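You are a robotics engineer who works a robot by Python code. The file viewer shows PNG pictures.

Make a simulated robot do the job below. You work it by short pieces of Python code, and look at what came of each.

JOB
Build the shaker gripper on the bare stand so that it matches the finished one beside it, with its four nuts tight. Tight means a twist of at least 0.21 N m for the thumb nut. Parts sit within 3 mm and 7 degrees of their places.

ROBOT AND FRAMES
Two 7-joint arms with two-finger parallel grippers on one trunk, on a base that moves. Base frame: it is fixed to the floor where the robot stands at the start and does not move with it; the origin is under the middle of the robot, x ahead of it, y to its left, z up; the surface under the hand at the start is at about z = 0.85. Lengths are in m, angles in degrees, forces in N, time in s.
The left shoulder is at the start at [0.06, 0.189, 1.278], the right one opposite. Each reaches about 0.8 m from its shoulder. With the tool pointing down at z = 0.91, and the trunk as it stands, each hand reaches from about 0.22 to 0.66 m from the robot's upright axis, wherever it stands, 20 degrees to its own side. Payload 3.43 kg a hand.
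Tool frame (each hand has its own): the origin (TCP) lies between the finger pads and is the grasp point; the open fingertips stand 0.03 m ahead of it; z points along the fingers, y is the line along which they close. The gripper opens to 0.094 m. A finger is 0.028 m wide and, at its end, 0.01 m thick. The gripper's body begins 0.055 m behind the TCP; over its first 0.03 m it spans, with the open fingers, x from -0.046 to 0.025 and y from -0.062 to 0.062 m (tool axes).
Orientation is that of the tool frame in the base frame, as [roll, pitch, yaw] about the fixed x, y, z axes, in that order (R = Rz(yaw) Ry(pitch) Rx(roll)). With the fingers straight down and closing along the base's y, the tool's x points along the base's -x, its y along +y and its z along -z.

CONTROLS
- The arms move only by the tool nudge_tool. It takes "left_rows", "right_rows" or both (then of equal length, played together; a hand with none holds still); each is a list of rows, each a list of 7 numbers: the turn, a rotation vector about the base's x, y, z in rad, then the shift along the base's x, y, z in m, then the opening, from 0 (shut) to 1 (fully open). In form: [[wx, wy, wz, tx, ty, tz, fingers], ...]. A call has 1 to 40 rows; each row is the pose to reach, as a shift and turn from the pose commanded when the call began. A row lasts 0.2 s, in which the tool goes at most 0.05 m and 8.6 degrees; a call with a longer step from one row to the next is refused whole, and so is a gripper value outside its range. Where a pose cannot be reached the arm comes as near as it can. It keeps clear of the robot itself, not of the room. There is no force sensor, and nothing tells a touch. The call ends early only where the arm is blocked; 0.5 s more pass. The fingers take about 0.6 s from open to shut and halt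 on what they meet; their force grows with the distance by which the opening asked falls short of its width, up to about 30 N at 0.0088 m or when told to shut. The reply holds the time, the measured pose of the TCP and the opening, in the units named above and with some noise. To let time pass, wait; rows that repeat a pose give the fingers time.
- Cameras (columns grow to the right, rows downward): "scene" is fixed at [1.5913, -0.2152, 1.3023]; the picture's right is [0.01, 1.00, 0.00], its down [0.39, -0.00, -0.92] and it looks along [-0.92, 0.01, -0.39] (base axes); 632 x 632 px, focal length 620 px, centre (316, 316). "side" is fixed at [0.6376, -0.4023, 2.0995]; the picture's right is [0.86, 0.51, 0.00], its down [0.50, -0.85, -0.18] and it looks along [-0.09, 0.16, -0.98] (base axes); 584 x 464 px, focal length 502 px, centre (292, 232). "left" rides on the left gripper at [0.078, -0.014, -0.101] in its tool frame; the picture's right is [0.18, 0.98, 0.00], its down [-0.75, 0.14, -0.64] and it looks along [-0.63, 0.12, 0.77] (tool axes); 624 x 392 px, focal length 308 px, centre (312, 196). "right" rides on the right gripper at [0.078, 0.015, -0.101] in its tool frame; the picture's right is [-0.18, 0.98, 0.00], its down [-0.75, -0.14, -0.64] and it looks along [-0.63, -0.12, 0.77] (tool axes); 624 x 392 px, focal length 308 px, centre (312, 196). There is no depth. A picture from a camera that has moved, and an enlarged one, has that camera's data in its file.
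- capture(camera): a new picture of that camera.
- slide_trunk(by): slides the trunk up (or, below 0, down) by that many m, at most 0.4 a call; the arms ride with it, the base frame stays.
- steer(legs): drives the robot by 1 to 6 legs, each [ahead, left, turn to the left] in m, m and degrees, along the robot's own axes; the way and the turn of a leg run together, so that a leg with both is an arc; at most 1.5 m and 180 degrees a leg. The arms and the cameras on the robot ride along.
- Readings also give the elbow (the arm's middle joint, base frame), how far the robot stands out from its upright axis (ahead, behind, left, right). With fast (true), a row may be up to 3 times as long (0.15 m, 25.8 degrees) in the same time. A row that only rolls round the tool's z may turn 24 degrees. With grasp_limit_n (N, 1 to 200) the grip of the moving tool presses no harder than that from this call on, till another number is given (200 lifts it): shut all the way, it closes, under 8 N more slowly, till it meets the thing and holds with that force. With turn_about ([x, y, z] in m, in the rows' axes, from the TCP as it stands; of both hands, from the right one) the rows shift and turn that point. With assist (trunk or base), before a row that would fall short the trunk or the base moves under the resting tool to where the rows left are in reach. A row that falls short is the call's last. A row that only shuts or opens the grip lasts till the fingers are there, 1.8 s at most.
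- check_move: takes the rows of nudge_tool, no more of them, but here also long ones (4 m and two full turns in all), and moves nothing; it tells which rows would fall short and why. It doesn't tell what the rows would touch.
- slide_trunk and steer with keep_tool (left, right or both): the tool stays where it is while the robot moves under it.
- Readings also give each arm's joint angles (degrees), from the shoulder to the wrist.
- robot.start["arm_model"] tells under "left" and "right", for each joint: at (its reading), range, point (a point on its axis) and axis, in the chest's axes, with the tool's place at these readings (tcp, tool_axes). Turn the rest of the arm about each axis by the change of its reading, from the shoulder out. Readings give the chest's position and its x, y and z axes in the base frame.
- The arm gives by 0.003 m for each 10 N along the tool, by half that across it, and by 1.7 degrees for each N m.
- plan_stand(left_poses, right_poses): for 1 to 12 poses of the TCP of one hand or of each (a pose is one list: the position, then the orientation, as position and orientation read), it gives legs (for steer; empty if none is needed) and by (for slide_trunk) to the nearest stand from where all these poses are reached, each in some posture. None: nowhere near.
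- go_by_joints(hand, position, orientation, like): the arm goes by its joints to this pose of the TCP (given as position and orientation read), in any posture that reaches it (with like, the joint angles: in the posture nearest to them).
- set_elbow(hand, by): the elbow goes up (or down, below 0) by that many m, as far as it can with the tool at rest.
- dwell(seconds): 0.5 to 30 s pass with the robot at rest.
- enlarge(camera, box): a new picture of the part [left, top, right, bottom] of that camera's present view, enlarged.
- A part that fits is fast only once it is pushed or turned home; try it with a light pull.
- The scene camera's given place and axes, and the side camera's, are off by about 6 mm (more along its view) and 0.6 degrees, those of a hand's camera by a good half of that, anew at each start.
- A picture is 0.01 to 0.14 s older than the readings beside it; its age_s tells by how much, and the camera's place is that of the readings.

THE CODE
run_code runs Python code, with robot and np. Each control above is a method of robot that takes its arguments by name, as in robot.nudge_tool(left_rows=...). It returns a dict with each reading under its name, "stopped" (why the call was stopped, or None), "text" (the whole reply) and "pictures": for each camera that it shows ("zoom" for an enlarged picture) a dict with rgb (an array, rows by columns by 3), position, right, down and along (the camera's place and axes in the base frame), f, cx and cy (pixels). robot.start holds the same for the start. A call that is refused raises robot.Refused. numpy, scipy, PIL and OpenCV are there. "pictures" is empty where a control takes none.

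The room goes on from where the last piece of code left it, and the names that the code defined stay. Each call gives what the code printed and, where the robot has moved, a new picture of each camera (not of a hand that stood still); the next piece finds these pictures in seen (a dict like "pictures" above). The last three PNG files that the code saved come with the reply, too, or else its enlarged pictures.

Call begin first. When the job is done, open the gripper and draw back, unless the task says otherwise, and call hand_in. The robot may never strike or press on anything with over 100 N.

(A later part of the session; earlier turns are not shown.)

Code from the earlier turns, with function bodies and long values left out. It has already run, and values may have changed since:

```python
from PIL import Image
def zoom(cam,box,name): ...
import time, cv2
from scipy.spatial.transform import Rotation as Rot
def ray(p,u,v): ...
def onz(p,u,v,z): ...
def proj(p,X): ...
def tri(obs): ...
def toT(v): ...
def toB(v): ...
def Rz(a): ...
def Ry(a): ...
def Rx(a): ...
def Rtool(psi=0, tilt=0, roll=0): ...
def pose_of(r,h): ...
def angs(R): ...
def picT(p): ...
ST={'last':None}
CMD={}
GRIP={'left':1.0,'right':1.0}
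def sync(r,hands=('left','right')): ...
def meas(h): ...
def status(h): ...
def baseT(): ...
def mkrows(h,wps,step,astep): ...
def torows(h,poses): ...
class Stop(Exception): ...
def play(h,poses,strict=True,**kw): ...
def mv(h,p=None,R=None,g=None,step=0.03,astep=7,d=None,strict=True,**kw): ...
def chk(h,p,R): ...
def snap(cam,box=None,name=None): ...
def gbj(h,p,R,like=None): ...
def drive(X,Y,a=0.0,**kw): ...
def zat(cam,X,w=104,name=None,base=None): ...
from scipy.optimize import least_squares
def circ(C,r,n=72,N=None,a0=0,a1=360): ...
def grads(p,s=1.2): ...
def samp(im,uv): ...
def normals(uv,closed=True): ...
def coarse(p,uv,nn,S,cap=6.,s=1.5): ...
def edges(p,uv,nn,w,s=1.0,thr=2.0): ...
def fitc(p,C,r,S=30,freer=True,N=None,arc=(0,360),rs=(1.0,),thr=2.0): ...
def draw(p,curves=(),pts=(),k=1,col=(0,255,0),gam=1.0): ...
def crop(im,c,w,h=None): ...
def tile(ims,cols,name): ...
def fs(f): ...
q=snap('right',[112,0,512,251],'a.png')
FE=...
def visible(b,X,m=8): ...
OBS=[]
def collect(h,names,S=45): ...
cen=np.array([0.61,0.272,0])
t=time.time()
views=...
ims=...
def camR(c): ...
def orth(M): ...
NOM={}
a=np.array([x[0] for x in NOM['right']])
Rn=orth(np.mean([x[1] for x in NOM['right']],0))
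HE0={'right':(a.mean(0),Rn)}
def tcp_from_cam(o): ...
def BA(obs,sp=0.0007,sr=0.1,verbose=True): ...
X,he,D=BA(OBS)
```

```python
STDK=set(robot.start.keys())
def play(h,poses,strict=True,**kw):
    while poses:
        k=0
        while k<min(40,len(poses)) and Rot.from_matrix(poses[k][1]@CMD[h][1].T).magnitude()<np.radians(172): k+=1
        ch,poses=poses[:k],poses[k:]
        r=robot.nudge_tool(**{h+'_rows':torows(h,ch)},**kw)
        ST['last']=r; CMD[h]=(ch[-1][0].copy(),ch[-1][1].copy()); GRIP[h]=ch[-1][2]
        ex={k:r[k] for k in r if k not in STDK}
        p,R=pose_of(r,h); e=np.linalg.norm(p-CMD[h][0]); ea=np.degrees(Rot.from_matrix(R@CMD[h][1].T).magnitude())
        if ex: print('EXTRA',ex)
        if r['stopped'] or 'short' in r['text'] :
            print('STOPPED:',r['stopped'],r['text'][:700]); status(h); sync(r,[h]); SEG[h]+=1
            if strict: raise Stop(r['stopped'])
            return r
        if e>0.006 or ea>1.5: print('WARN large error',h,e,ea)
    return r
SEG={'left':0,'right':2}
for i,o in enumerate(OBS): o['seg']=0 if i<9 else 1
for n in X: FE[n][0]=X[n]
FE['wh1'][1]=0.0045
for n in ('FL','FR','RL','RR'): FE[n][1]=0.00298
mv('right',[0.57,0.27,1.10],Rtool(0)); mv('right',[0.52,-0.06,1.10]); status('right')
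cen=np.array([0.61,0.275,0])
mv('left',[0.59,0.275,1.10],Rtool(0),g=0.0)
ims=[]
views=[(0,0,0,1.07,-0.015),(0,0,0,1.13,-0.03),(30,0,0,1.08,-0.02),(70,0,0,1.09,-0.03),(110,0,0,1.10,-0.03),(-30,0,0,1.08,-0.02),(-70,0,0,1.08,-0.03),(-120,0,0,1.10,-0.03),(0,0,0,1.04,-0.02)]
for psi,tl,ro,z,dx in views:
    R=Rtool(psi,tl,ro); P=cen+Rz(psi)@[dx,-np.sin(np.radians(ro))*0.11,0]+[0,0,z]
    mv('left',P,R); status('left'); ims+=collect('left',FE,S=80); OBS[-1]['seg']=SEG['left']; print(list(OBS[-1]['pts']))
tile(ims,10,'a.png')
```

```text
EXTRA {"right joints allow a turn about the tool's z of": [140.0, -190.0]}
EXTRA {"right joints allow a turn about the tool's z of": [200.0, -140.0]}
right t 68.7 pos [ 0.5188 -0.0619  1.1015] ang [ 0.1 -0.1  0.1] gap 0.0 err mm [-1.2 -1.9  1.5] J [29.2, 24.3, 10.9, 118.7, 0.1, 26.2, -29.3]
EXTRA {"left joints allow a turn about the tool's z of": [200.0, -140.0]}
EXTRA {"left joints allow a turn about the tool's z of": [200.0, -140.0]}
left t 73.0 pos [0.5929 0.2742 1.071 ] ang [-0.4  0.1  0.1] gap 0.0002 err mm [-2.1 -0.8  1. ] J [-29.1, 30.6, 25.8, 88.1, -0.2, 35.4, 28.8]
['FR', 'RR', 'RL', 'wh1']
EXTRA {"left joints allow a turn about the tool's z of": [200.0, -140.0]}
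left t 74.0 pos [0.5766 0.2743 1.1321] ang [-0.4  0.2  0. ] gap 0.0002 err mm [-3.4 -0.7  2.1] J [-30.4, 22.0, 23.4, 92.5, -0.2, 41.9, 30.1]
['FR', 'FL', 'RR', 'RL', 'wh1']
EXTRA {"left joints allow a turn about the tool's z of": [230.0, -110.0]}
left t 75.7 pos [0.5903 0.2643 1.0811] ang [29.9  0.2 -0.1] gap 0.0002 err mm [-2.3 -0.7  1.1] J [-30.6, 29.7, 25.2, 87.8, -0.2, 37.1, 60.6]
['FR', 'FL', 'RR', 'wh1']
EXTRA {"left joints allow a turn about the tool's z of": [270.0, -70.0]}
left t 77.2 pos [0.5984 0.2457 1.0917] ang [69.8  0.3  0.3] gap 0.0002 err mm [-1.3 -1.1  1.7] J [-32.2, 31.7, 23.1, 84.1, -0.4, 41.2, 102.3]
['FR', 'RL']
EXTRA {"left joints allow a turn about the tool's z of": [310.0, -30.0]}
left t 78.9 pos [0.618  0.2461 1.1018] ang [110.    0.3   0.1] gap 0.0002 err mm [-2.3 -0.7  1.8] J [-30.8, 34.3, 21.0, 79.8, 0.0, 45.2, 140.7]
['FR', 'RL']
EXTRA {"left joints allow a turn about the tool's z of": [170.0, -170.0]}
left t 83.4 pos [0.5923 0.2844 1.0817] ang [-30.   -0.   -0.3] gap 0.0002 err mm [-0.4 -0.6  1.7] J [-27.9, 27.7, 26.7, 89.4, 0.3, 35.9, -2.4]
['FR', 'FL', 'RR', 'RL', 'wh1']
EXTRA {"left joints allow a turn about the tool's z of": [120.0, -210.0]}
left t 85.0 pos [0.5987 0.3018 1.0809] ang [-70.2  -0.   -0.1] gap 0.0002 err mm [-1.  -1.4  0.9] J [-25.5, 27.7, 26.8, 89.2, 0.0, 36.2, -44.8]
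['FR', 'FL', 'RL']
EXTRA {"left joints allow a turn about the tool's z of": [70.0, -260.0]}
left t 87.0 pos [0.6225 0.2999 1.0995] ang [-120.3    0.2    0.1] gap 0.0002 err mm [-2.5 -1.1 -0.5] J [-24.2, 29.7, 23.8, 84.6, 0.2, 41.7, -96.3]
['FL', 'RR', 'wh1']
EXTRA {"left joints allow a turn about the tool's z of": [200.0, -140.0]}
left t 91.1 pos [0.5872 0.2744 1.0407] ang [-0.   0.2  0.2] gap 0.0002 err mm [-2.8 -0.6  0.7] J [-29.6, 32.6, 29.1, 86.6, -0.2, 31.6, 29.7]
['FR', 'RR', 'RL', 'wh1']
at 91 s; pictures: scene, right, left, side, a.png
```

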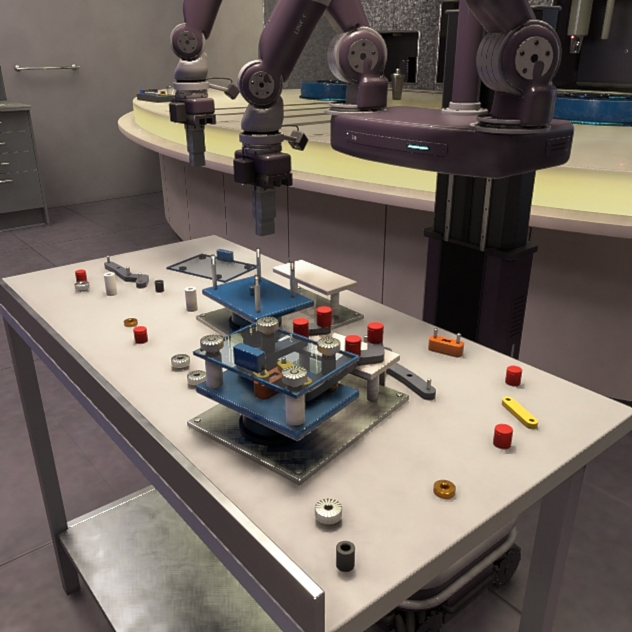

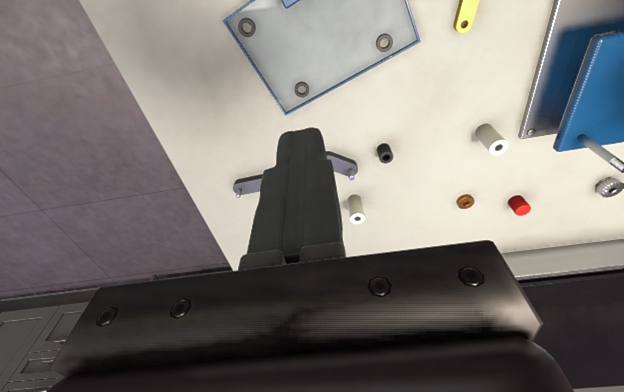

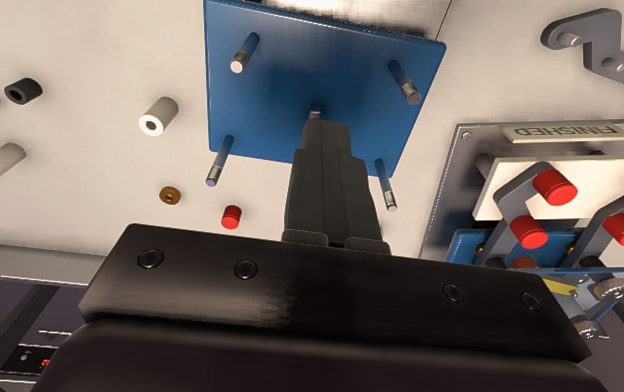

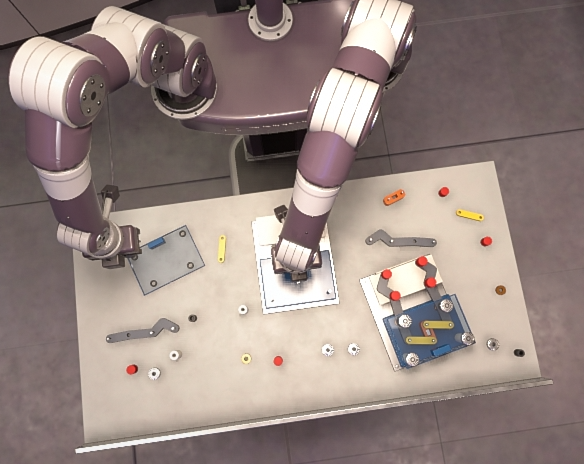

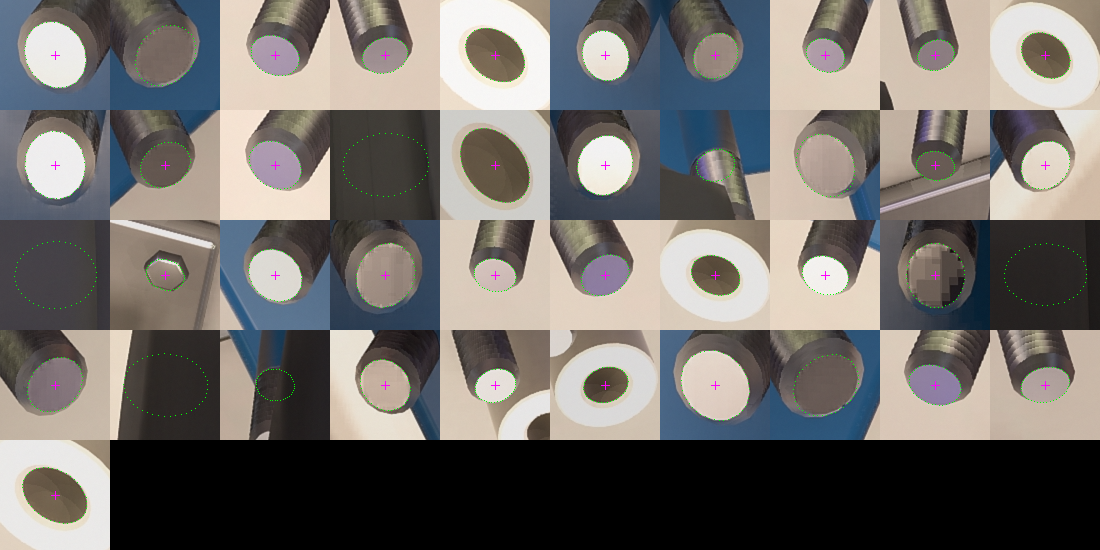

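```python
STDK|={"right joints allow a turn about the tool's z of","left joints allow a turn about the tool's z of"}
for o in OBS:
    if o['h']=='left' and abs(angs(o['Rt'])[0]-110)<2: o['pts'].pop('RL',None)
L=[(o['Rt'].T@(o['cam']['position']-o['tcp']),o['Rt'].T@camR(o['cam'])) for o in OBS if o['h']=='left']
a=np.array([x[0] for x in L]); print(a.mean(0),a.std(0)*1000)
HE0['left']=(a.mean(0),orth(np.mean([x[1] for x in L],0)))
X,he,D=BA(OBS)
print(ST['last']['text'])
for i in range(3):
    r=robot.dwell(seconds=0.5); p,R=pose_of(r,'left'); c=snap('left'); print(p*1000,angs(R),c['position']*1000,c['along'],R.T@(c['position']-p))
```

```text
[ 0.077  -0.0151 -0.1001] [1.2826 1.7024 1.0394]
px rms 0.07022789723118081 max 0.45659136690282154
FL [570.6597 325.7519 971.4311]
FR [570.6032 224.7437 971.476 ]
RL [653.4956 341.877  971.4623]
RR [653.4161 208.5452 971.4861]
wh1 [663.9516 134.7807 889.2538]
he [-1.11   -2.4508 -1.9794  0.4132  0.307   0.4791  3.184   3.7956 -1.2623 -0.1771  0.0285  0.1475] sd [0.6576 0.4725 1.6865 0.0468 0.0511 0.1875 0.6501 0.433  1.6937 0.0361 0.0412 0.1846]
right 4 [-0.93 -0.51 -0.48 -0.02 -0.04 -0.05]  true-cmd [-0.78  0.37 -0.21]
right 4 [-0.72 -0.73  0.5   0.02 -0.03 -0.04]  true-cmd [-0.42  0.32  0.36]
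right 4 [ 0.58 -0.56  0.16 -0.05 -0.02 -0.02]  true-cmd [-0.62  0.83 -0.52]
right 2 [ 0.99 -1.29 -0.23 -0.03 -0.03 -0.08]  true-cmd [-0.32  0.87  0.33]
right 3 [ 1.13 -0.06  0.46 -0.01 -0.04 -0.02]  true-cmd [-1.    0.98 -0.53]
right 3 [ 1.22  0.18 -0.6  -0.04 -0.01  0.07]  true-cmd [-0.72  0.59 -0.46]
right 3 [ 0.57  0.68 -0.12 -0.01  0.06  0.01]  true-cmd [-0.21  1.17  0.2 ]
right 4 [ 0.74 -0.91  0.28  0.   -0.02  0.07]  true-cmd [-0.34  1.27  0.29]
right 4 [ 0.21  1.56  0.13  0.13  0.01 -0.07]  true-cmd [-1.14  0.03 -0.1 ]
right 5 [-0.22 -0.72 -0.5   0.02  0.1  -0.01]  true-cmd [-7.66  2.29 -2.1 ]
right 5 [ 0.32 -0.16  1.07  0.08 -0.01 -0.11]  true-cmd [-8.56 -0.51 -1.51]
right 5 [ 0.31  0.96 -0.48 -0.03 -0.05  0.04]  true-cmd [-9.05  1.14 -1.1 ]
right 4 [-0.09 -0.26 -0.71 -0.07 -0.02  0.13]  true-cmd [-8.69  0.02 -1.28]
right 2 [ 1.29 -0.08 -0.05  0.   -0.05 -0.01]  true-cmd [-7.25 -0.14 -1.48]
right 5 [ 0.62 -1.2   0.04 -0.01 -0.03  0.08]  true-cmd [-8.88 -0.18 -1.24]
right 5 [0.79 0.41 0.53 0.01 0.05 0.04]  true-cmd [-7.33  0.19 -2.64]
left 4 [-0.57  1.27 -0.61  0.03  0.07  0.07]  true-cmd [-0.87 -0.72  0.12]
left 5 [-0.93  0.11 -0.33 -0.   -0.03 -0.03]  true-cmd [-2.79 -1.81  1.98]
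left 4 [-0.92  0.1  -0.44 -0.02  0.07  0.03]  true-cmd [-2.3  -1.3   1.39]
left 2 [-0.07  0.6   0.84  0.04 -0.01 -0.06]  true-cmd [-1.46 -1.34  1.47]
left 1 [-0.87  0.77  0.46  0.03  0.04 -0.02]  true-cmd [-1.21 -1.83  1.18]
left 5 [-0.75 -0.33  0.89 -0.04  0.01 -0.06]  true-cmd [-1.29 -0.14  1.35]
left 3 [-2.29 -0.82 -0.91  0.09  0.03 -0.03]  true-cmd [-0.34 -1.8   1.56]
left 3 [-1.75  0.2  -0.01 -0.05  0.    0.13]  true-cmd [-1.17 -1.31  0.88]
left 4 [ 0.39  1.07  0.22 -0.08 -0.03 -0.04]  true-cmd [-1.9  -1.04  0.67]
time: 91.1
left_position: [0.5803, -0.2887, 1.0407]
left_orientation: [179.8, 0.2, 128.5]
left_finger_gap: 0.0002
left_joint angles: [-29.6, 32.6, 29.1, 86.6, -0.2, 31.6, 29.7]
left_elbow: [0.5502, -0.1153, 1.4565]
right_position: [0.2759, -0.4455, 1.1012]
right_orientation: [179.8, -0.1, 128.6]
right_finger_gap: 0.0
right_joint angles: [29.2, 24.2, 11.0, 118.9, 0.1, 26.1, -29.3]
right_elbow: [0.2511, -0.2973, 1.5344]
left joints allow a turn about the tool's z of: [200.0, -140.0]
trunk travel left (down, up): [-0.853, 0.137]
robot x, y, heading: [0.3281, 0.046, -51.2]
stands out: [0.475, 0.249, 0.277, 0.404]
chest position: [0.3305, 0.0474, 1.2809]
chest axes: [[0.624, -0.7815, -0.0016], [0.7815, 0.624, 0.0011], [0.0001, -0.0019, 1.0]]
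[ 587.1842  274.4275 1040.9   ] [-0.1  0.1  0.1] [ 510.6585  257.7377 1140.6   ] [ 0.6318  0.1191 -0.7659] [ 0.0763 -0.0166 -0.0999]
[ 587.1842  274.4275 1040.9   ] [-0.1  0.1  0.1] [ 510.6585  257.7377 1140.5   ] [ 0.6318  0.1188 -0.766 ] [ 0.0763 -0.0166 -0.0998]
[ 587.1842  274.4275 1040.9   ] [-0.1  0.1  0.1] [ 510.6585  257.7377 1140.5   ] [ 0.6318  0.1187 -0.766 ] [ 0.0763 -0.0166 -0.0998]
at 93 s; pictures: scene, side
```

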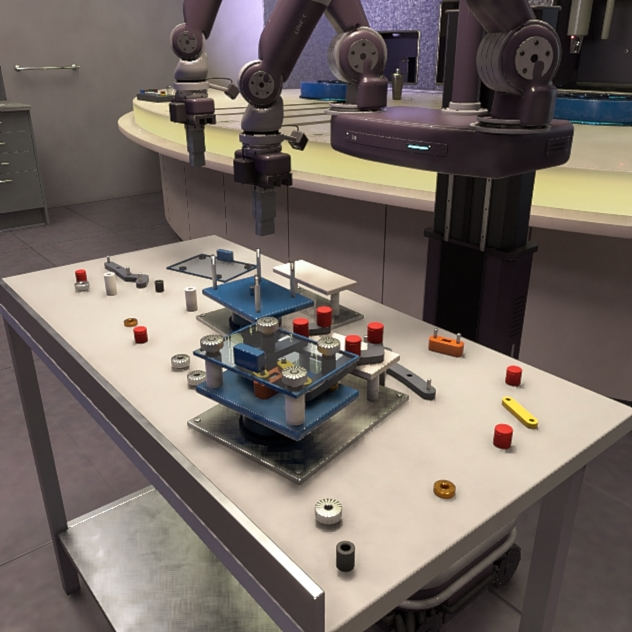

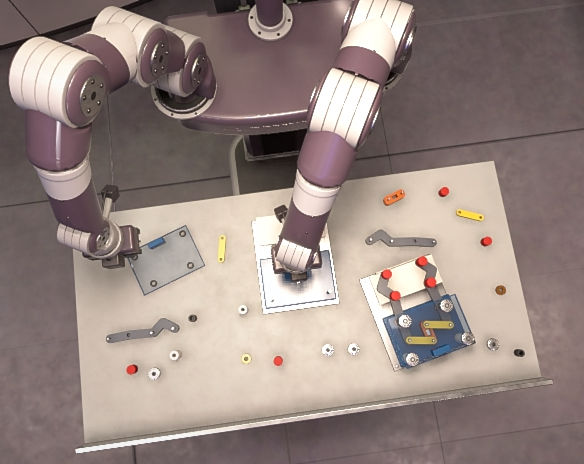

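```python
def BA2(obs,verbose=True):
    names=sorted({n for o in obs for n in o['pts']}); hs=sorted(HE0); segs=sorted({(o['h'],o['seg']) for o in obs})
    P0=[tcp_from_cam(o) for o in obs]
    def un(x):
        X={n:FE[n][0]+x[3*i:3*i+3]*1e-3 for i,n in enumerate(names)}; k=3*len(names); he={}
        for h in hs:
            he[h]=(HE0[h][0]+x[k:k+3]*1e-3,Rot.from_rotvec(x[k+3:k+6],degrees=True).as_matrix()@HE0[h][1]); k+=6
        so={s:x[k+3*i:k+3*i+3] for i,s in enumerate(segs)}; k2=k+3*len(segs)
        cb={h:x[k2+6*i:k2+6*i+6] for i,h in enumerate(hs)}; k2+=12
        return X,he,x[k2:].reshape(-1,6),x[3*len(names):k],so,cb
    def res(x):
        X,he,D,hx,so,cb=un(x); r=[];pr=[]
        for o,(p,R),d in zip(obs,P0,D):
            Rt=Rot.from_rotvec(d[3:],degrees=True).as_matrix()@R; pt=p+d[:3]*1e-3
            t,Rc=he[o['h']]; c=pt+Rt@t; M=Rt@Rc
            for n,m in o['pts'].items():
                v=M.T@(X[n]-c); r+=list((v[:2]/v[2]-m[:2])*1845/0.2)
            b=cb[o['h']]
            pr+=list((d[:3]+Rt@b[:3])/0.8)+list((d[3:]+Rt@b[3:])/0.08)+list((pt-o['tcp'])*1e3/0.8)+list(Rot.from_matrix(Rt@o['Rt'].T).as_rotvec(degrees=True)/0.08)
            pr+=list(((pt-o['cmd'][0])*1e3-so[(o['h'],o['seg'])])/0.45)
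        return np.r_[r,pr,(hx.reshape(-1,6)/[3,3,3,.5,.5,.5]).ravel(),(np.array(list(cb.values()))/[.4,.4,.4,.03,.03,.03]).ravel()]
    x0=np.zeros(3*len(names)+6*len(hs)+6*len(obs)+3*len(segs)+12)
    s=least_squares(res,x0,loss='soft_l1',f_scale=2.5); X,he,D,hx,so,cb=un(s.x)
    n=2*sum(len(o['pts']) for o in obs); cov=np.linalg.inv(s.jac.T@s.jac)
    print('px rms',np.sqrt(np.mean((s.fun[:n]*0.2)**2)))
    for k in X: print(k,X[k]*1000)
    print('he',hx,'sd',np.sqrt(np.diag(cov))[3*len(names):3*len(names)+6*len(hs)]); print(so,cb)
    return X,he,D,cb
X,HE,D,CB=BA2(OBS); print(HE)
print('FL-FR',np.linalg.norm(X['FL']-X['FR']),'RL-RR',np.linalg.norm(X['RL']-X['RR']))
def toolcam(h,z):
    t,R=HE[h]; q=dict(z); q.update(position=t,right=R[:,0],down=R[:,1],along=R[:,2]); return q
FT={}
mv('left',[0.59,0.275,1.06])
for g in (1.0,0.25):
    for h in ('left',):
        mv(h,g=g); mv(h,g=g); gap=ST['last'][h+'_finger_gap']; b=toolcam(h,snap(h)); ims=[]
        for s in (-1,1):
            c=proj(b,[0.005,s*(gap/2+0.003),0.024]); z=toolcam(h,snap(h,[c[0]-52,c[1]-33,c[0]+52,c[1]+32])); FT[h,g,s]=(z,gap)
            ims.append(draw(z,[],[proj(z,[x,s*gap/2,0.03]) for x in (-0.014,0,0.014)],gam=0.6))
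        tile(ims,2,'a.png' if g==1 else 'b.png'); print(gap)
```

```text
px rms 0.07675911129664309
FL [570.9451 325.4911 973.35  ]
FR [570.6303 225.6279 973.3765]
RL [652.878  341.2132 973.3734]
RR [652.449  209.3997 973.4066]
wh1 [662.6789 136.4414 892.1009]
he [-2.0309 -1.6994 -1.4645  0.4238  0.3194  0.6248  2.1974  3.8255 -0.672  -0.1806  0.0277  0.2953] sd [0.369  0.2749 0.9872 0.0312 0.0347 0.1181 0.3585 0.2651 0.9693 0.0244 0.0281 0.1166]
{('left', 0): array([-1.6825, -1.1546,  1.2086]), ('right', 0): array([-0.7282,  0.8813, -0.0267]), ('right', 1): array([-8.3932,  0.633 , -1.6752])} {'left': array([ 0.0438,  0.0669,  0.01  , -0.0006, -0.0001, -0.0013]), 'right': array([ 0.0865, -0.1036, -0.0303, -0.0003,  0.0002, -0.0006])}
{'left': (array([ 0.075 , -0.0168, -0.1015]), array([[ 0.1738, -0.7588, -0.6277],
       [ 0.9848,  0.1379,  0.1059],
       [ 0.0062, -0.6366,  0.7712]])), 'right': (array([ 0.0799,  0.0185, -0.1009]), array([[-0.1886, -0.7531, -0.6303],
       [ 0.982 , -0.1465, -0.1188],
       [-0.0029, -0.6414,  0.7672]]))}
FL-FR 0.09986363897866596 RL-RR 0.13181424505274558
0.0943
0.0232
at 96 s; pictures: scene, left, side, a.png, b.png
```

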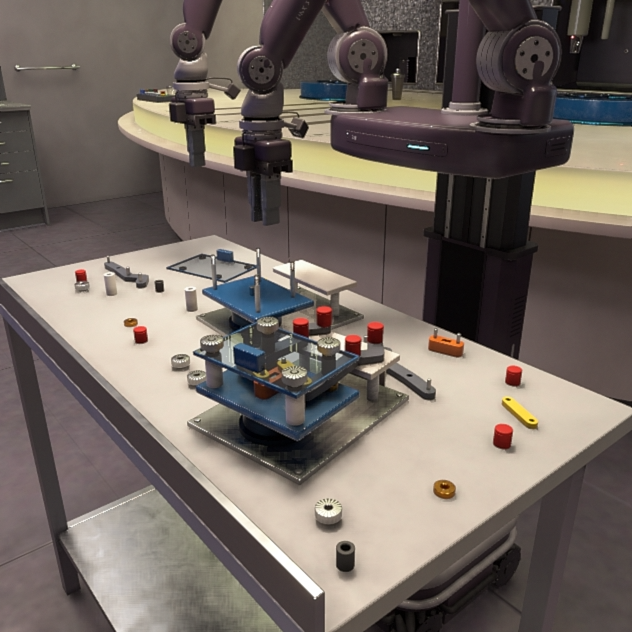

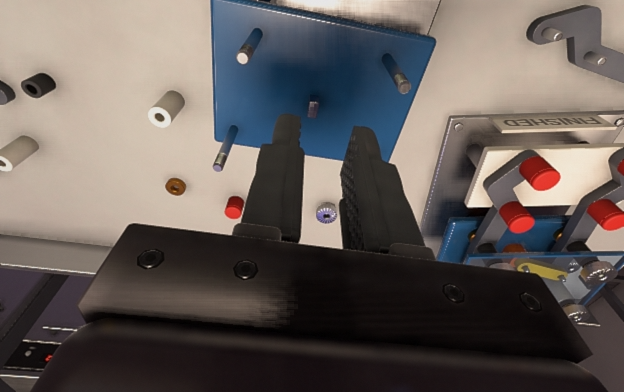

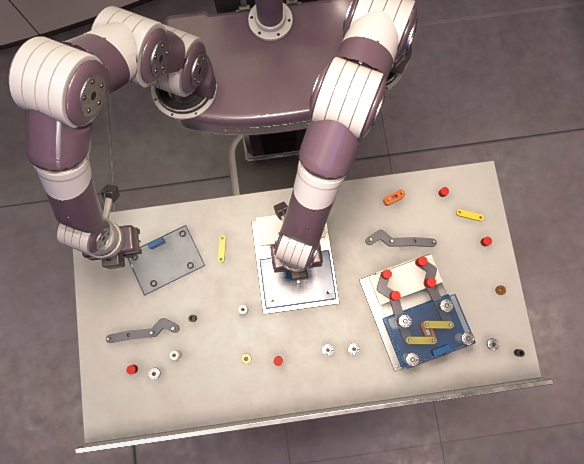

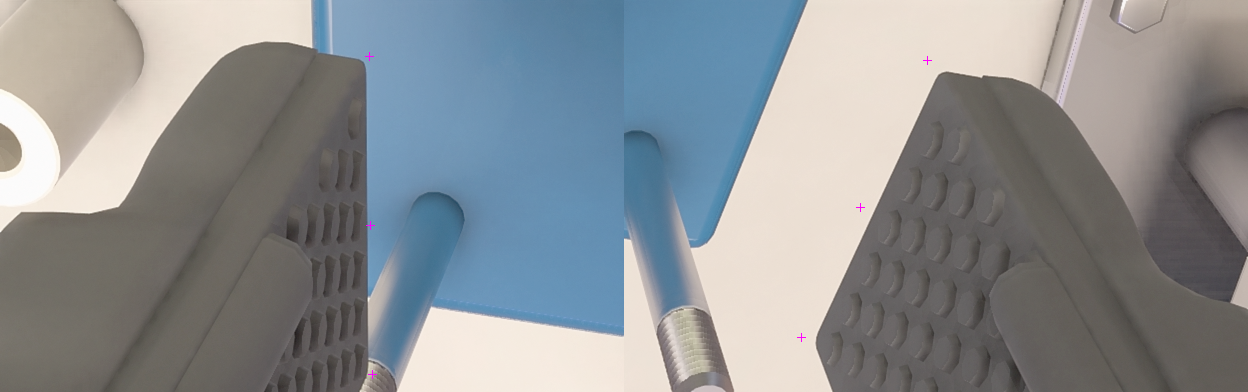

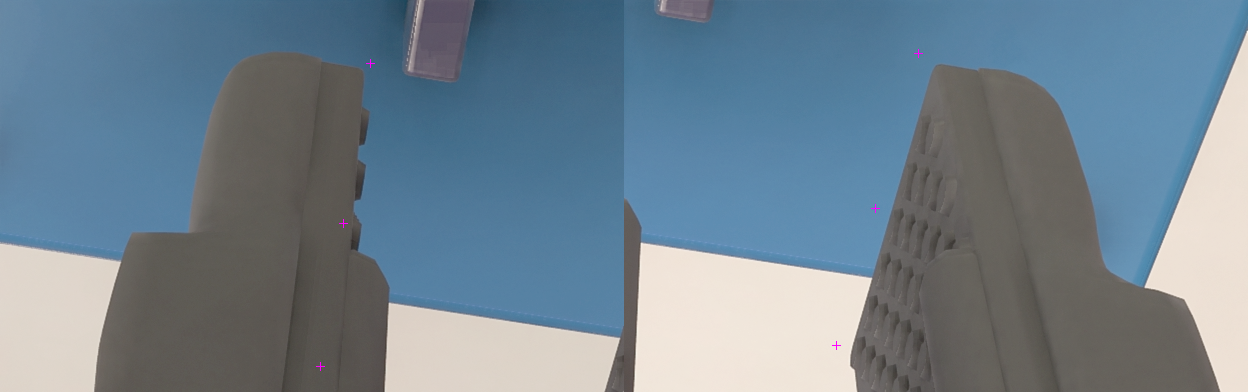

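```python
lib3 = r'''
OFF={'left':[np.array([-1.68,-1.15,1.21])*1e-3,0.25e-3**2],'right':[np.zeros(3),0.8e-3**2]}
def sync(r,hands=('left','right')):
    ST['last']=r
    for h in hands: CMD[h]=pose_of(r,h); OFF[h]=[np.zeros(3),0.9e-3**2]
def setcam(z,p,R):
    t,Rc=HE[z['cam']]; M=R@Rc; q=dict(z); q.update(position=p+R@t,right=M[:,0],down=M[:,1],along=M[:,2],tcp=np.array(p),Rt=R); return q
LASTK={}
def look(h,name=None,free=True):
    b=snap(h); p1,R1=b['tcp'],b['Rt']; p2,R2=tcp_from_cam(dict(h=h,cam=b))
    R=orth(R1+1.3*R2); pm=(p1+p2)/2; p=pm
    if free:
        o,v=OFF[h]; c=CMD[h][0]; key=tuple(np.round(c,4))+tuple(np.round(CMD[h][1].ravel(),3)); vt=0.4e-3**2; vm=0.57e-3**2
        if LASTK.get(h)!=key:
            v+=0.1e-3**2; K=v/(v+vt+vm); o=o+K*(pm-c-o); v*=1-K; OFF[h]=[o,v]; LASTK[h]=key
        p=c+o+(pm-c-o)*vt/(vt+vm)
    b=setcam(b,p,R)
    if name: Image.fromarray(b['rgb']).save(name)
    return b
def zl(b,X,w=104,name=None):
    z=zat(b['cam'],X,w,name,base=b); return setcam(z,b['tcp'],b['Rt'])
def intool(b,X): return b['Rt'].T@(np.asarray(X)-b['tcp'])
def go(h,p=None,R=None,**kw):
    # p: wanted true TCP position
    return mv(h,None if p is None else np.asarray(p,float)-OFF[h][0],R,**kw)
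def nrm(z,uv): return np.array([(uv[0]-z['cx'])/z['f'],(uv[1]-z['cy'])/z['f']])
def pnp(b,obs,sp=0.7,sr=0.06):
    t,Rc=HE[b['cam']]
    def res(d):
        R=Rot.from_rotvec(d[3:],degrees=True).as_matrix()@b['Rt']; c=b['tcp']+d[:3]*1e-3+R@t; M=R@Rc; r=[]
        for X,m in obs:
            v=M.T@(X-c); r+=list((v[:2]/v[2]-m)*1845/0.35)
        return np.r_[r,d[:3]/sp,d[3:]/sr]
    s=least_squares(res,np.zeros(6),loss='soft_l1',f_scale=2.5); d=s.x
    return setcam(b,b['tcp']+d[:3]*1e-3,Rot.from_rotvec(d[3:],degrees=True).as_matrix()@b['Rt']),d,s.fun[:-6]*0.35
def loc(b,names,S=22,qmin=0.6,ims=None,verbose=True):
    obs=[];used=[]
    for n in names:
        X,r=FE[n]
        if not visible(b,X): continue
        z=zl(b,X); f=fitc(z,X,r,S=S); ok=f['q']>qmin and abs(f['r']/r-1)<0.05
        if ok: obs.append((X,nrm(z,f['uv']))); used.append(n)
        if ims is not None: ims.append(crop(draw(z,[f['curve']],[f['uv']] if ok else []),f['uv'],130))
    if not obs: print('loc: nothing'); b['used']=[]; return b
    b2,d,e=pnp(b,obs); b2['used']=used
    if verbose: print('loc',used,'d',np.round(d,2),'maxres',np.round(np.abs(e).max(),2),'true-cmd',np.round((b2['tcp']-CMD[b['cam']][0])*1000,2))
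    return b2
'''
open('lib3.py','w').write(lib3); exec(lib3)
# stand frame
SO=(X['FL']+X['FR'])/2; SA=-0.18; ZP=SO[2]
def S2T(x,y,z): return np.r_[(SO+Rz(SA)@np.array([x,y,0])*1e-3)[:2],z]
for n,(x,y) in dict(FL=(0,50),FR=(0,-50),RL=(82,66),RR=(82,-66)).items():
    FE[n]=[S2T(x,y,ZP),0.00294]; print(n,FE[n][0]*1000-X[n]*1000)
FE['wh1']=[X['wh1'],0.0044]
POSTS=['FL','FR','RL','RR']
mv('left',[0.57,0.275,1.04],Rtool(0),g=1.0)
b1=loc(look('left'),POSTS)
A1=zl(b1,S2T(42,0,0.925),name='a.png'); A2=zl(b1,S2T(0,-50,0.915),name='b.png')
mv('left',[0.60,0.275,1.04],Rtool(70))
b2=loc(look('left'),POSTS)
B1=zl(b2,S2T(42,0,0.925),name='c.png')
```

```text
FL [-0.0003  0.0682  0.0133]
FR [ 0.0003 -0.0682 -0.0133]
RL [ 0.1166  0.0883 -0.0101]
RR [ 0.131  -0.0975 -0.0433]
loc ['FL', 'FR', 'RL', 'RR'] d [-1.44  1.15 -0.48 -0.02  0.02 -0.01] maxres 0.09 true-cmd [-3.45  0.67  0.38]
loc ['FL', 'RL'] d [ 0.33  0.75  0.67  0.01  0.02 -0.04] maxres 0.12 true-cmd [-1.26  0.02  1.7 ]
at 99 s; pictures: scene, left, side, a.png, b.png, c.png
```

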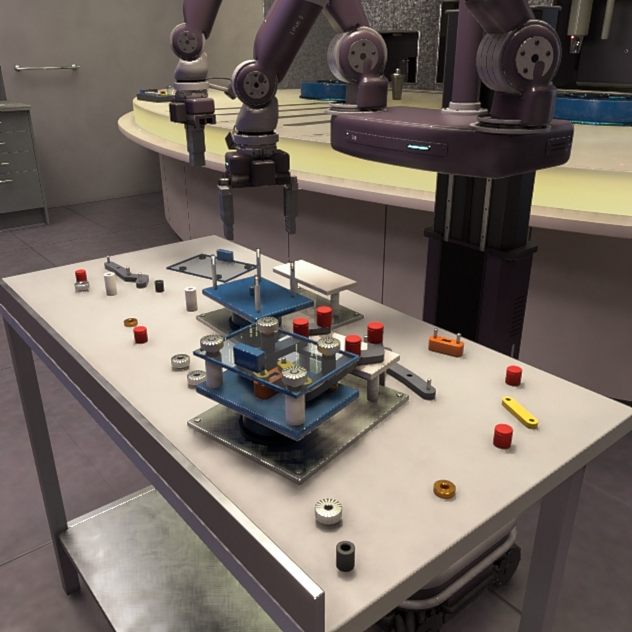

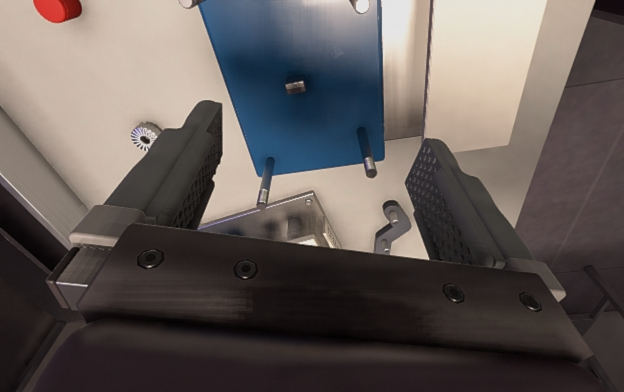

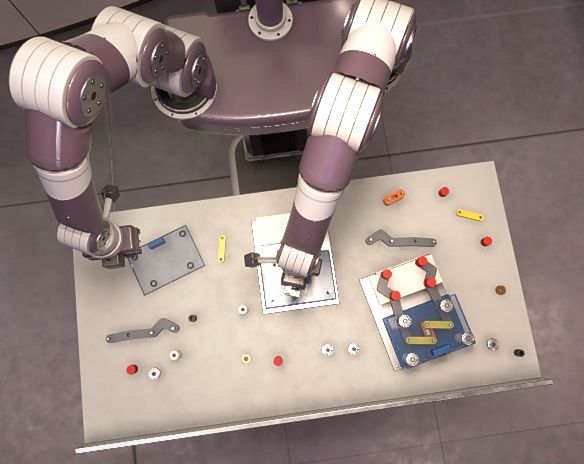

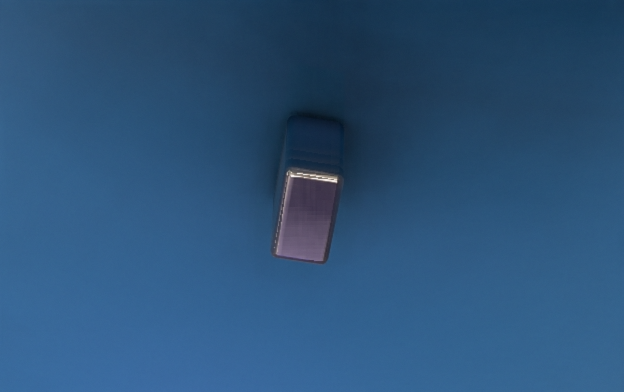

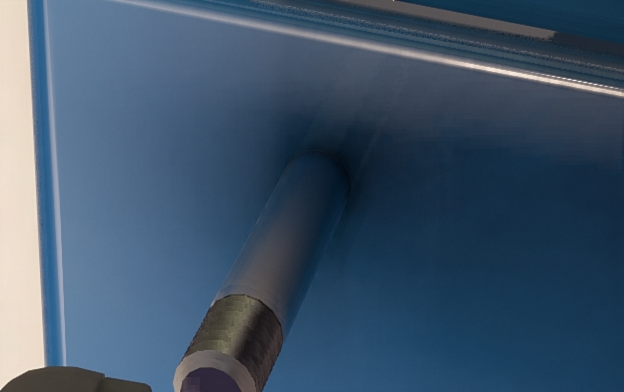

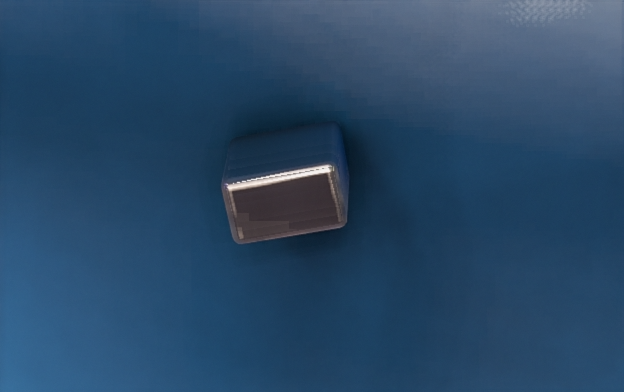

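```python
def T2S(X): return np.r_[(Rz(-SA)@(np.asarray(X)-SO))[:2],X[2]]*1000
Xs,e=tri([(A1,307,217),(B1,285.5,204)]); print(T2S(Xs),e)
for uv in [(287,171),(343,177),(327,264),(271,256)]: print(T2S(onz(A1,*uv,Xs[2]-0.0005)))
for uv in [(222,183),(338,162),(347,226),(235,245)]: print(T2S(onz(B1,*uv,Xs[2]-0.0005)))
def zof(p,uv,xy):
    o,d=ray(p,*uv); s=((np.asarray(xy)[:2]-o[:2])@d[:2])/(d[:2]@d[:2]); return o+s*d
print('post base',T2S(zof(A2,(322,153),S2T(-3.9,-50.3,0))), 'shaft base',T2S(zof(A1,(317,115),S2T(T2S(Xs)[0]-6,0,0))))
print('thread start',T2S(zof(A2,(252,295),S2T(-3.9,-50.3,0))))
mv('left',[0.575,0.275,1.07],Rtool(0))
for d in [(0,0,0),(0,0,-0.02),(0,0,-0.02),(0.001,0,0),(0.001,0,0),(-0.001,0,0),(0,0.001,0),(0,-0.001,0),(0,0,-0.005),(0,0,0)]:
    mv('left',d=d,step=0.01); print(d,ST['last']['chest position'][2],ST['last']['left_joint angles'][1:4],end=' '); b=loc(look('left'),POSTS,S=30)
```

```text
[ 44.8365   0.0268 926.0099] [array([-0.2, -0.2]), array([-0.1,  0.2])]
[ 38.8152  -3.6277 925.5099]
[ 38.3806   3.7617 925.5099]
[ 51.8659   3.9728 925.5099]
[ 51.9743  -3.7245 925.5099]
[ 51.7601  -3.5008 925.5099]
[ 37.831   -3.6461 925.5099]
[ 38.1635   3.9871 925.5099]
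[ 51.8806   4.0352 925.5099]
post base [ -3.6282 -49.6689 910.4329] shaft base [ 38.8172   0.1346 908.5137]
thread start [ -3.5538 -49.4911 956.2069]
(0, 0, 0) 1.2804 [26.4, 29.3, 90.9] loc ['FL', 'FR', 'RL', 'RR'] d [-0.26 -0.05  0.35 -0.05  0.04 -0.01] maxres 0.27 true-cmd [-2.18 -1.2   1.45]
(0, 0, -0.02) 1.2804 [28.8, 30.3, 89.9] loc ['FL', 'FR', 'RL', 'RR'] d [-0.6  -0.32  0.68 -0.05  0.02  0.07] maxres 0.15 true-cmd [-2.43 -1.5   2.12]
(0, 0, -0.02) 1.2804 [31.3, 31.3, 88.7] loc ['FL', 'FR', 'RL'] d [-0.23 -0.55  0.58 -0.02  0.    0.02] maxres 0.07 true-cmd [-1.63 -1.39  2.16]
(0.001, 0, 0) 1.2804 [31.6, 31.2, 88.3] loc ['FL', 'FR', 'RL'] d [ 0.06 -0.47  0.26 -0.03  0.04  0.02] maxres 0.13 true-cmd [-1.44 -1.5   1.6 ]
(0.001, 0, 0) 1.2804 [31.6, 31.2, 88.4] loc ['FL', 'FR', 'RL'] d [-0.48 -0.35  0.22 -0.03  0.04  0.02] maxres 0.13 true-cmd [-2.48 -1.34  1.61]
(-0.001, 0, 0) 1.2804 [31.5, 31.3, 88.5] loc ['FL', 'FR', 'RL'] d [-0.33 -0.16  0.27 -0.04  0.06  0.01] maxres 0.19 true-cmd [-1.92 -1.2   1.8 ]
(0, 0.001, 0) 1.2804 [31.5, 31.3, 88.5] loc ['FL', 'FR', 'RL'] d [-0.48 -0.68  0.29 -0.05  0.06  0.01] maxres 0.2 true-cmd [-2.09 -2.17  1.84]
(0, -0.001, 0) 1.2804 [31.5, 31.3, 88.5] loc ['FL', 'FR', 'RL'] d [-0.48 -0.02  0.21 -0.04  0.06  0.01] maxres 0.2 true-cmd [-2.04 -1.18  1.79]
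(0, 0, -0.005) 1.2804 [32.2, 31.4, 88.1] loc ['FL', 'FR', 'RL'] d [-0.4  -0.48 -0.06  0.02 -0.01 -0.04] maxres 0.08 true-cmd [-1.89 -1.45  1.63]
(0, 0, 0) 1.2804 [32.2, 31.4, 88.1] loc ['FL', 'FR', 'RL'] d [-0.35 -0.53  0.18  0.01 -0.01 -0.03] maxres 0.05 true-cmd [-1.89 -1.46  1.96]
at 106 s; pictures: scene, left, side, 327_zoom.png, 328_zoom.png, 329_zoom.png
```

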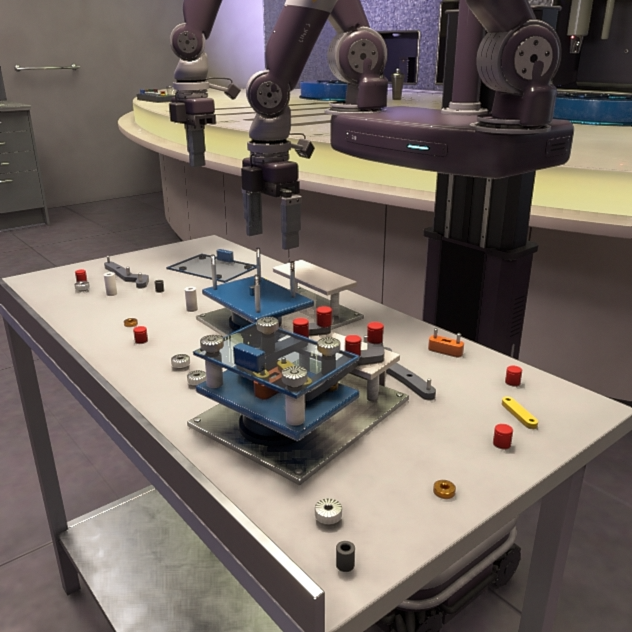

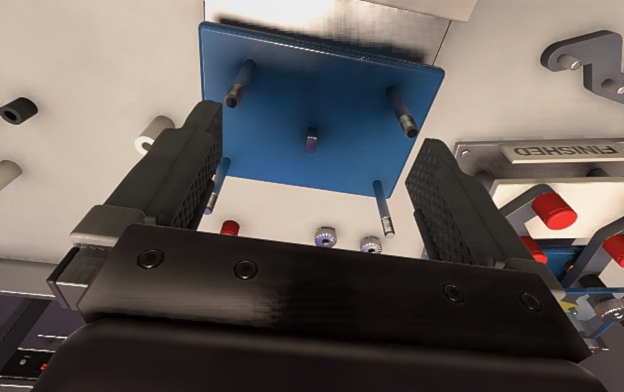

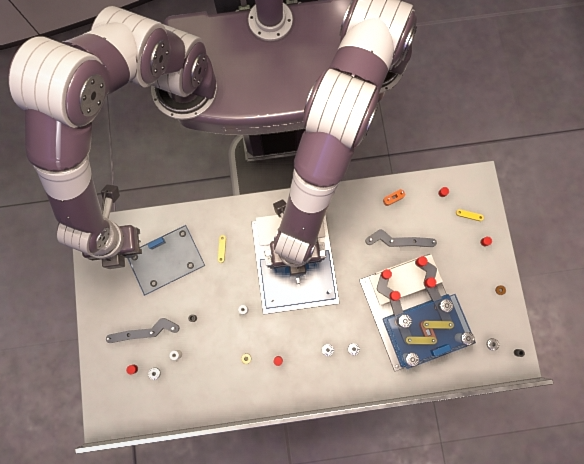

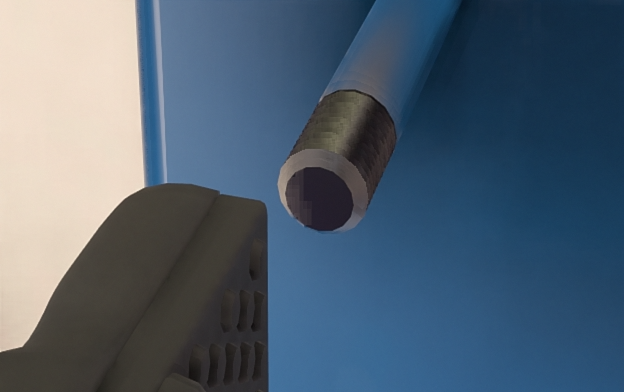

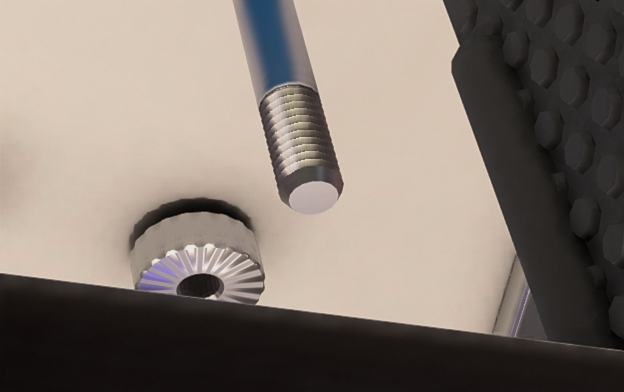

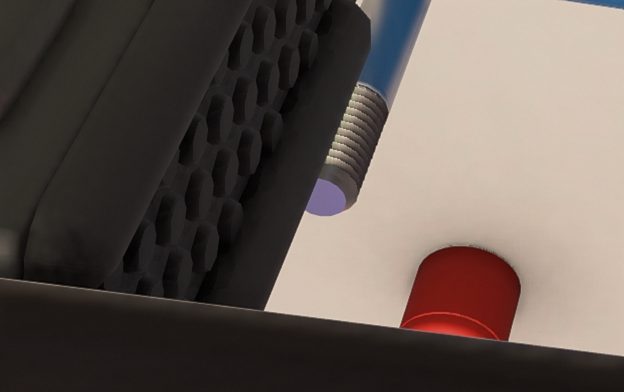

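```python
mv('left',d=[0,0,0.07]); mv('left',[0.50,0.60,1.10])
drive(0.24,0.29)
mv('right',[0.76,0.125,1.0],Rtool(0),g=0.55); status('right')
b=look('right'); W1=zl(b,[0.781,0.126,0.858],name='a.png'); W1b=zl(b,[0.7,0.135,0.87],w=160,name='b.png')
```

```text
base [ 0.2409  0.2934 -0.3   ]
right t 114.4 pos [0.7573 0.1262 1.0006] ang [ 0.3 -0.   0. ] gap 0.0525 err mm [-2.7  1.2  0.6] J [-2.8, 53.8, 8.2, 86.4, -0.1, 31.5, 2.5]
at 114 s; pictures: scene, right, left, side, a.png, b.png
```

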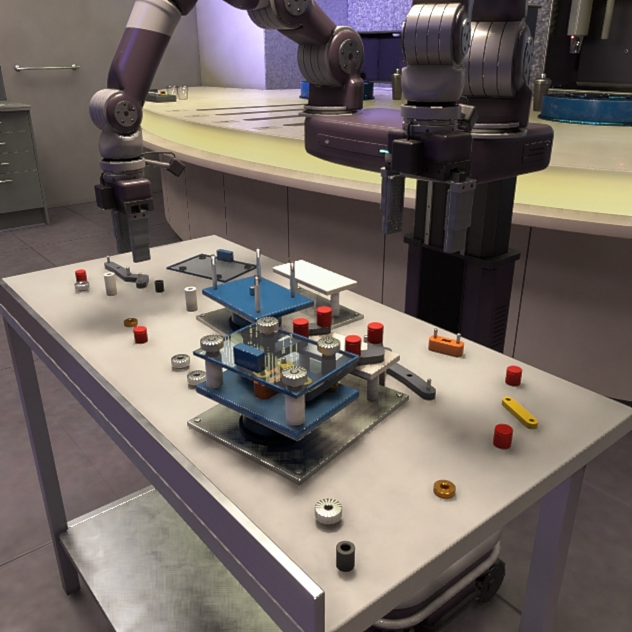

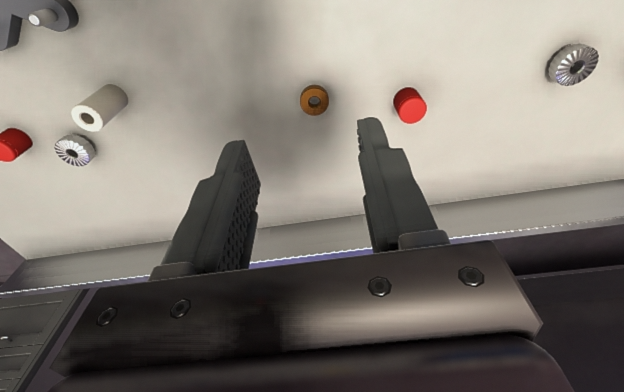

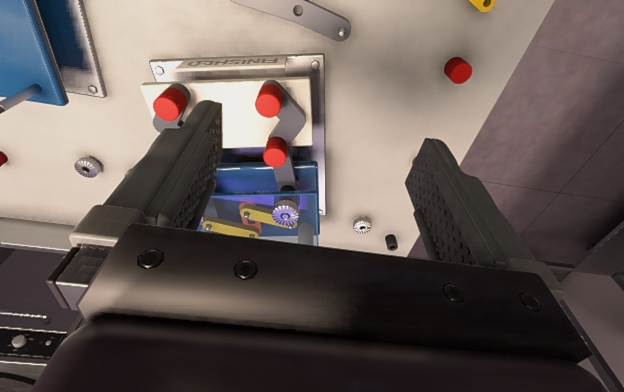

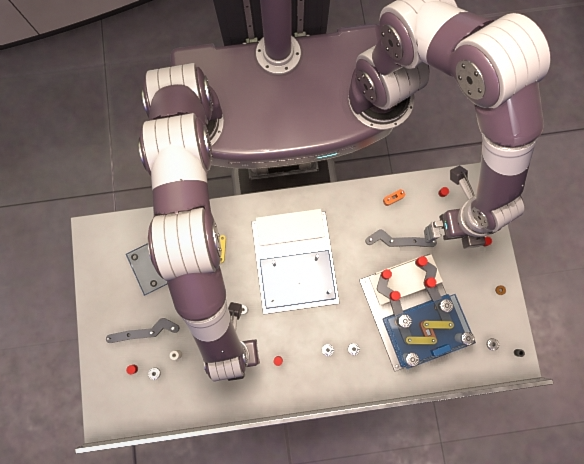

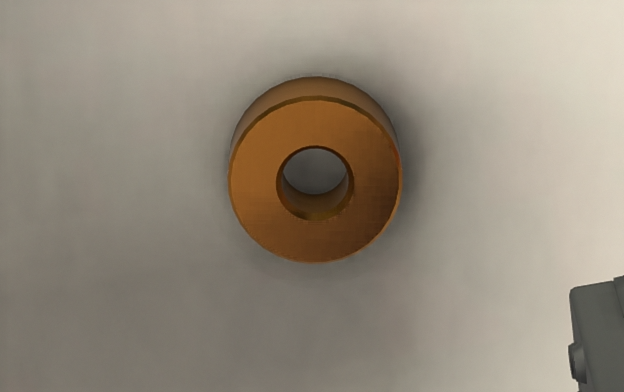

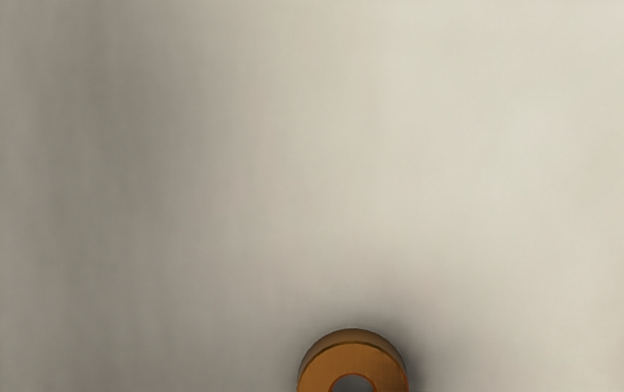

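```python
snap('scene',[75,120,225,270],'c.png')
mv('right',[0.72,0.125,0.955]); b=look('right'); W2=zl(b,[0.781,0.126,0.858],name='a.png')
mv('right',[0.781,0.126,0.925]); b=look('right'); W3=zl(b,[0.781,0.126,0.858],name='b.png'); status('right')
C=onz(W1,315,183,0.859); obs=[];ims=[]
for z in (W1,W2,W3):
    f=fitc(z,C,0.0113,S=40,rs=(0.96,0.98,1,1.02,1.04)); print(fs(f)); obs.append((z,*f['uv'])); ims.append(crop(draw(z,[f['curve']],[f['uv']],gam=0.7),f['uv'],330))
print(tri(obs)); tile(ims,3,'a.png')
```

```text
right t 116.7 pos [0.7776 0.1245 0.9263] ang [ 0.3 -0.   0. ] gap 0.0525 err mm [-3.4 -1.5  1.3] J [-2.7, 67.4, 8.0, 74.2, -0.1, 30.4, 2.3]
C [778.54 127.24 859.  ] r 11.81 q 0.84 rms 0.35
C [779.48 127.83 859.  ] r 11.48 q 0.80 rms 0.35
C [778.79 127.98 859.  ] r 11.84 q 0.92 rms 0.24
(array([0.7774, 0.1279, 0.8619]), [array([ 3.6, -0.3]), array([-1.1, -0. ]), array([-3.5,  0.5])])
at 117 s; pictures: scene, right, side, c.png, b.png, a.png
```

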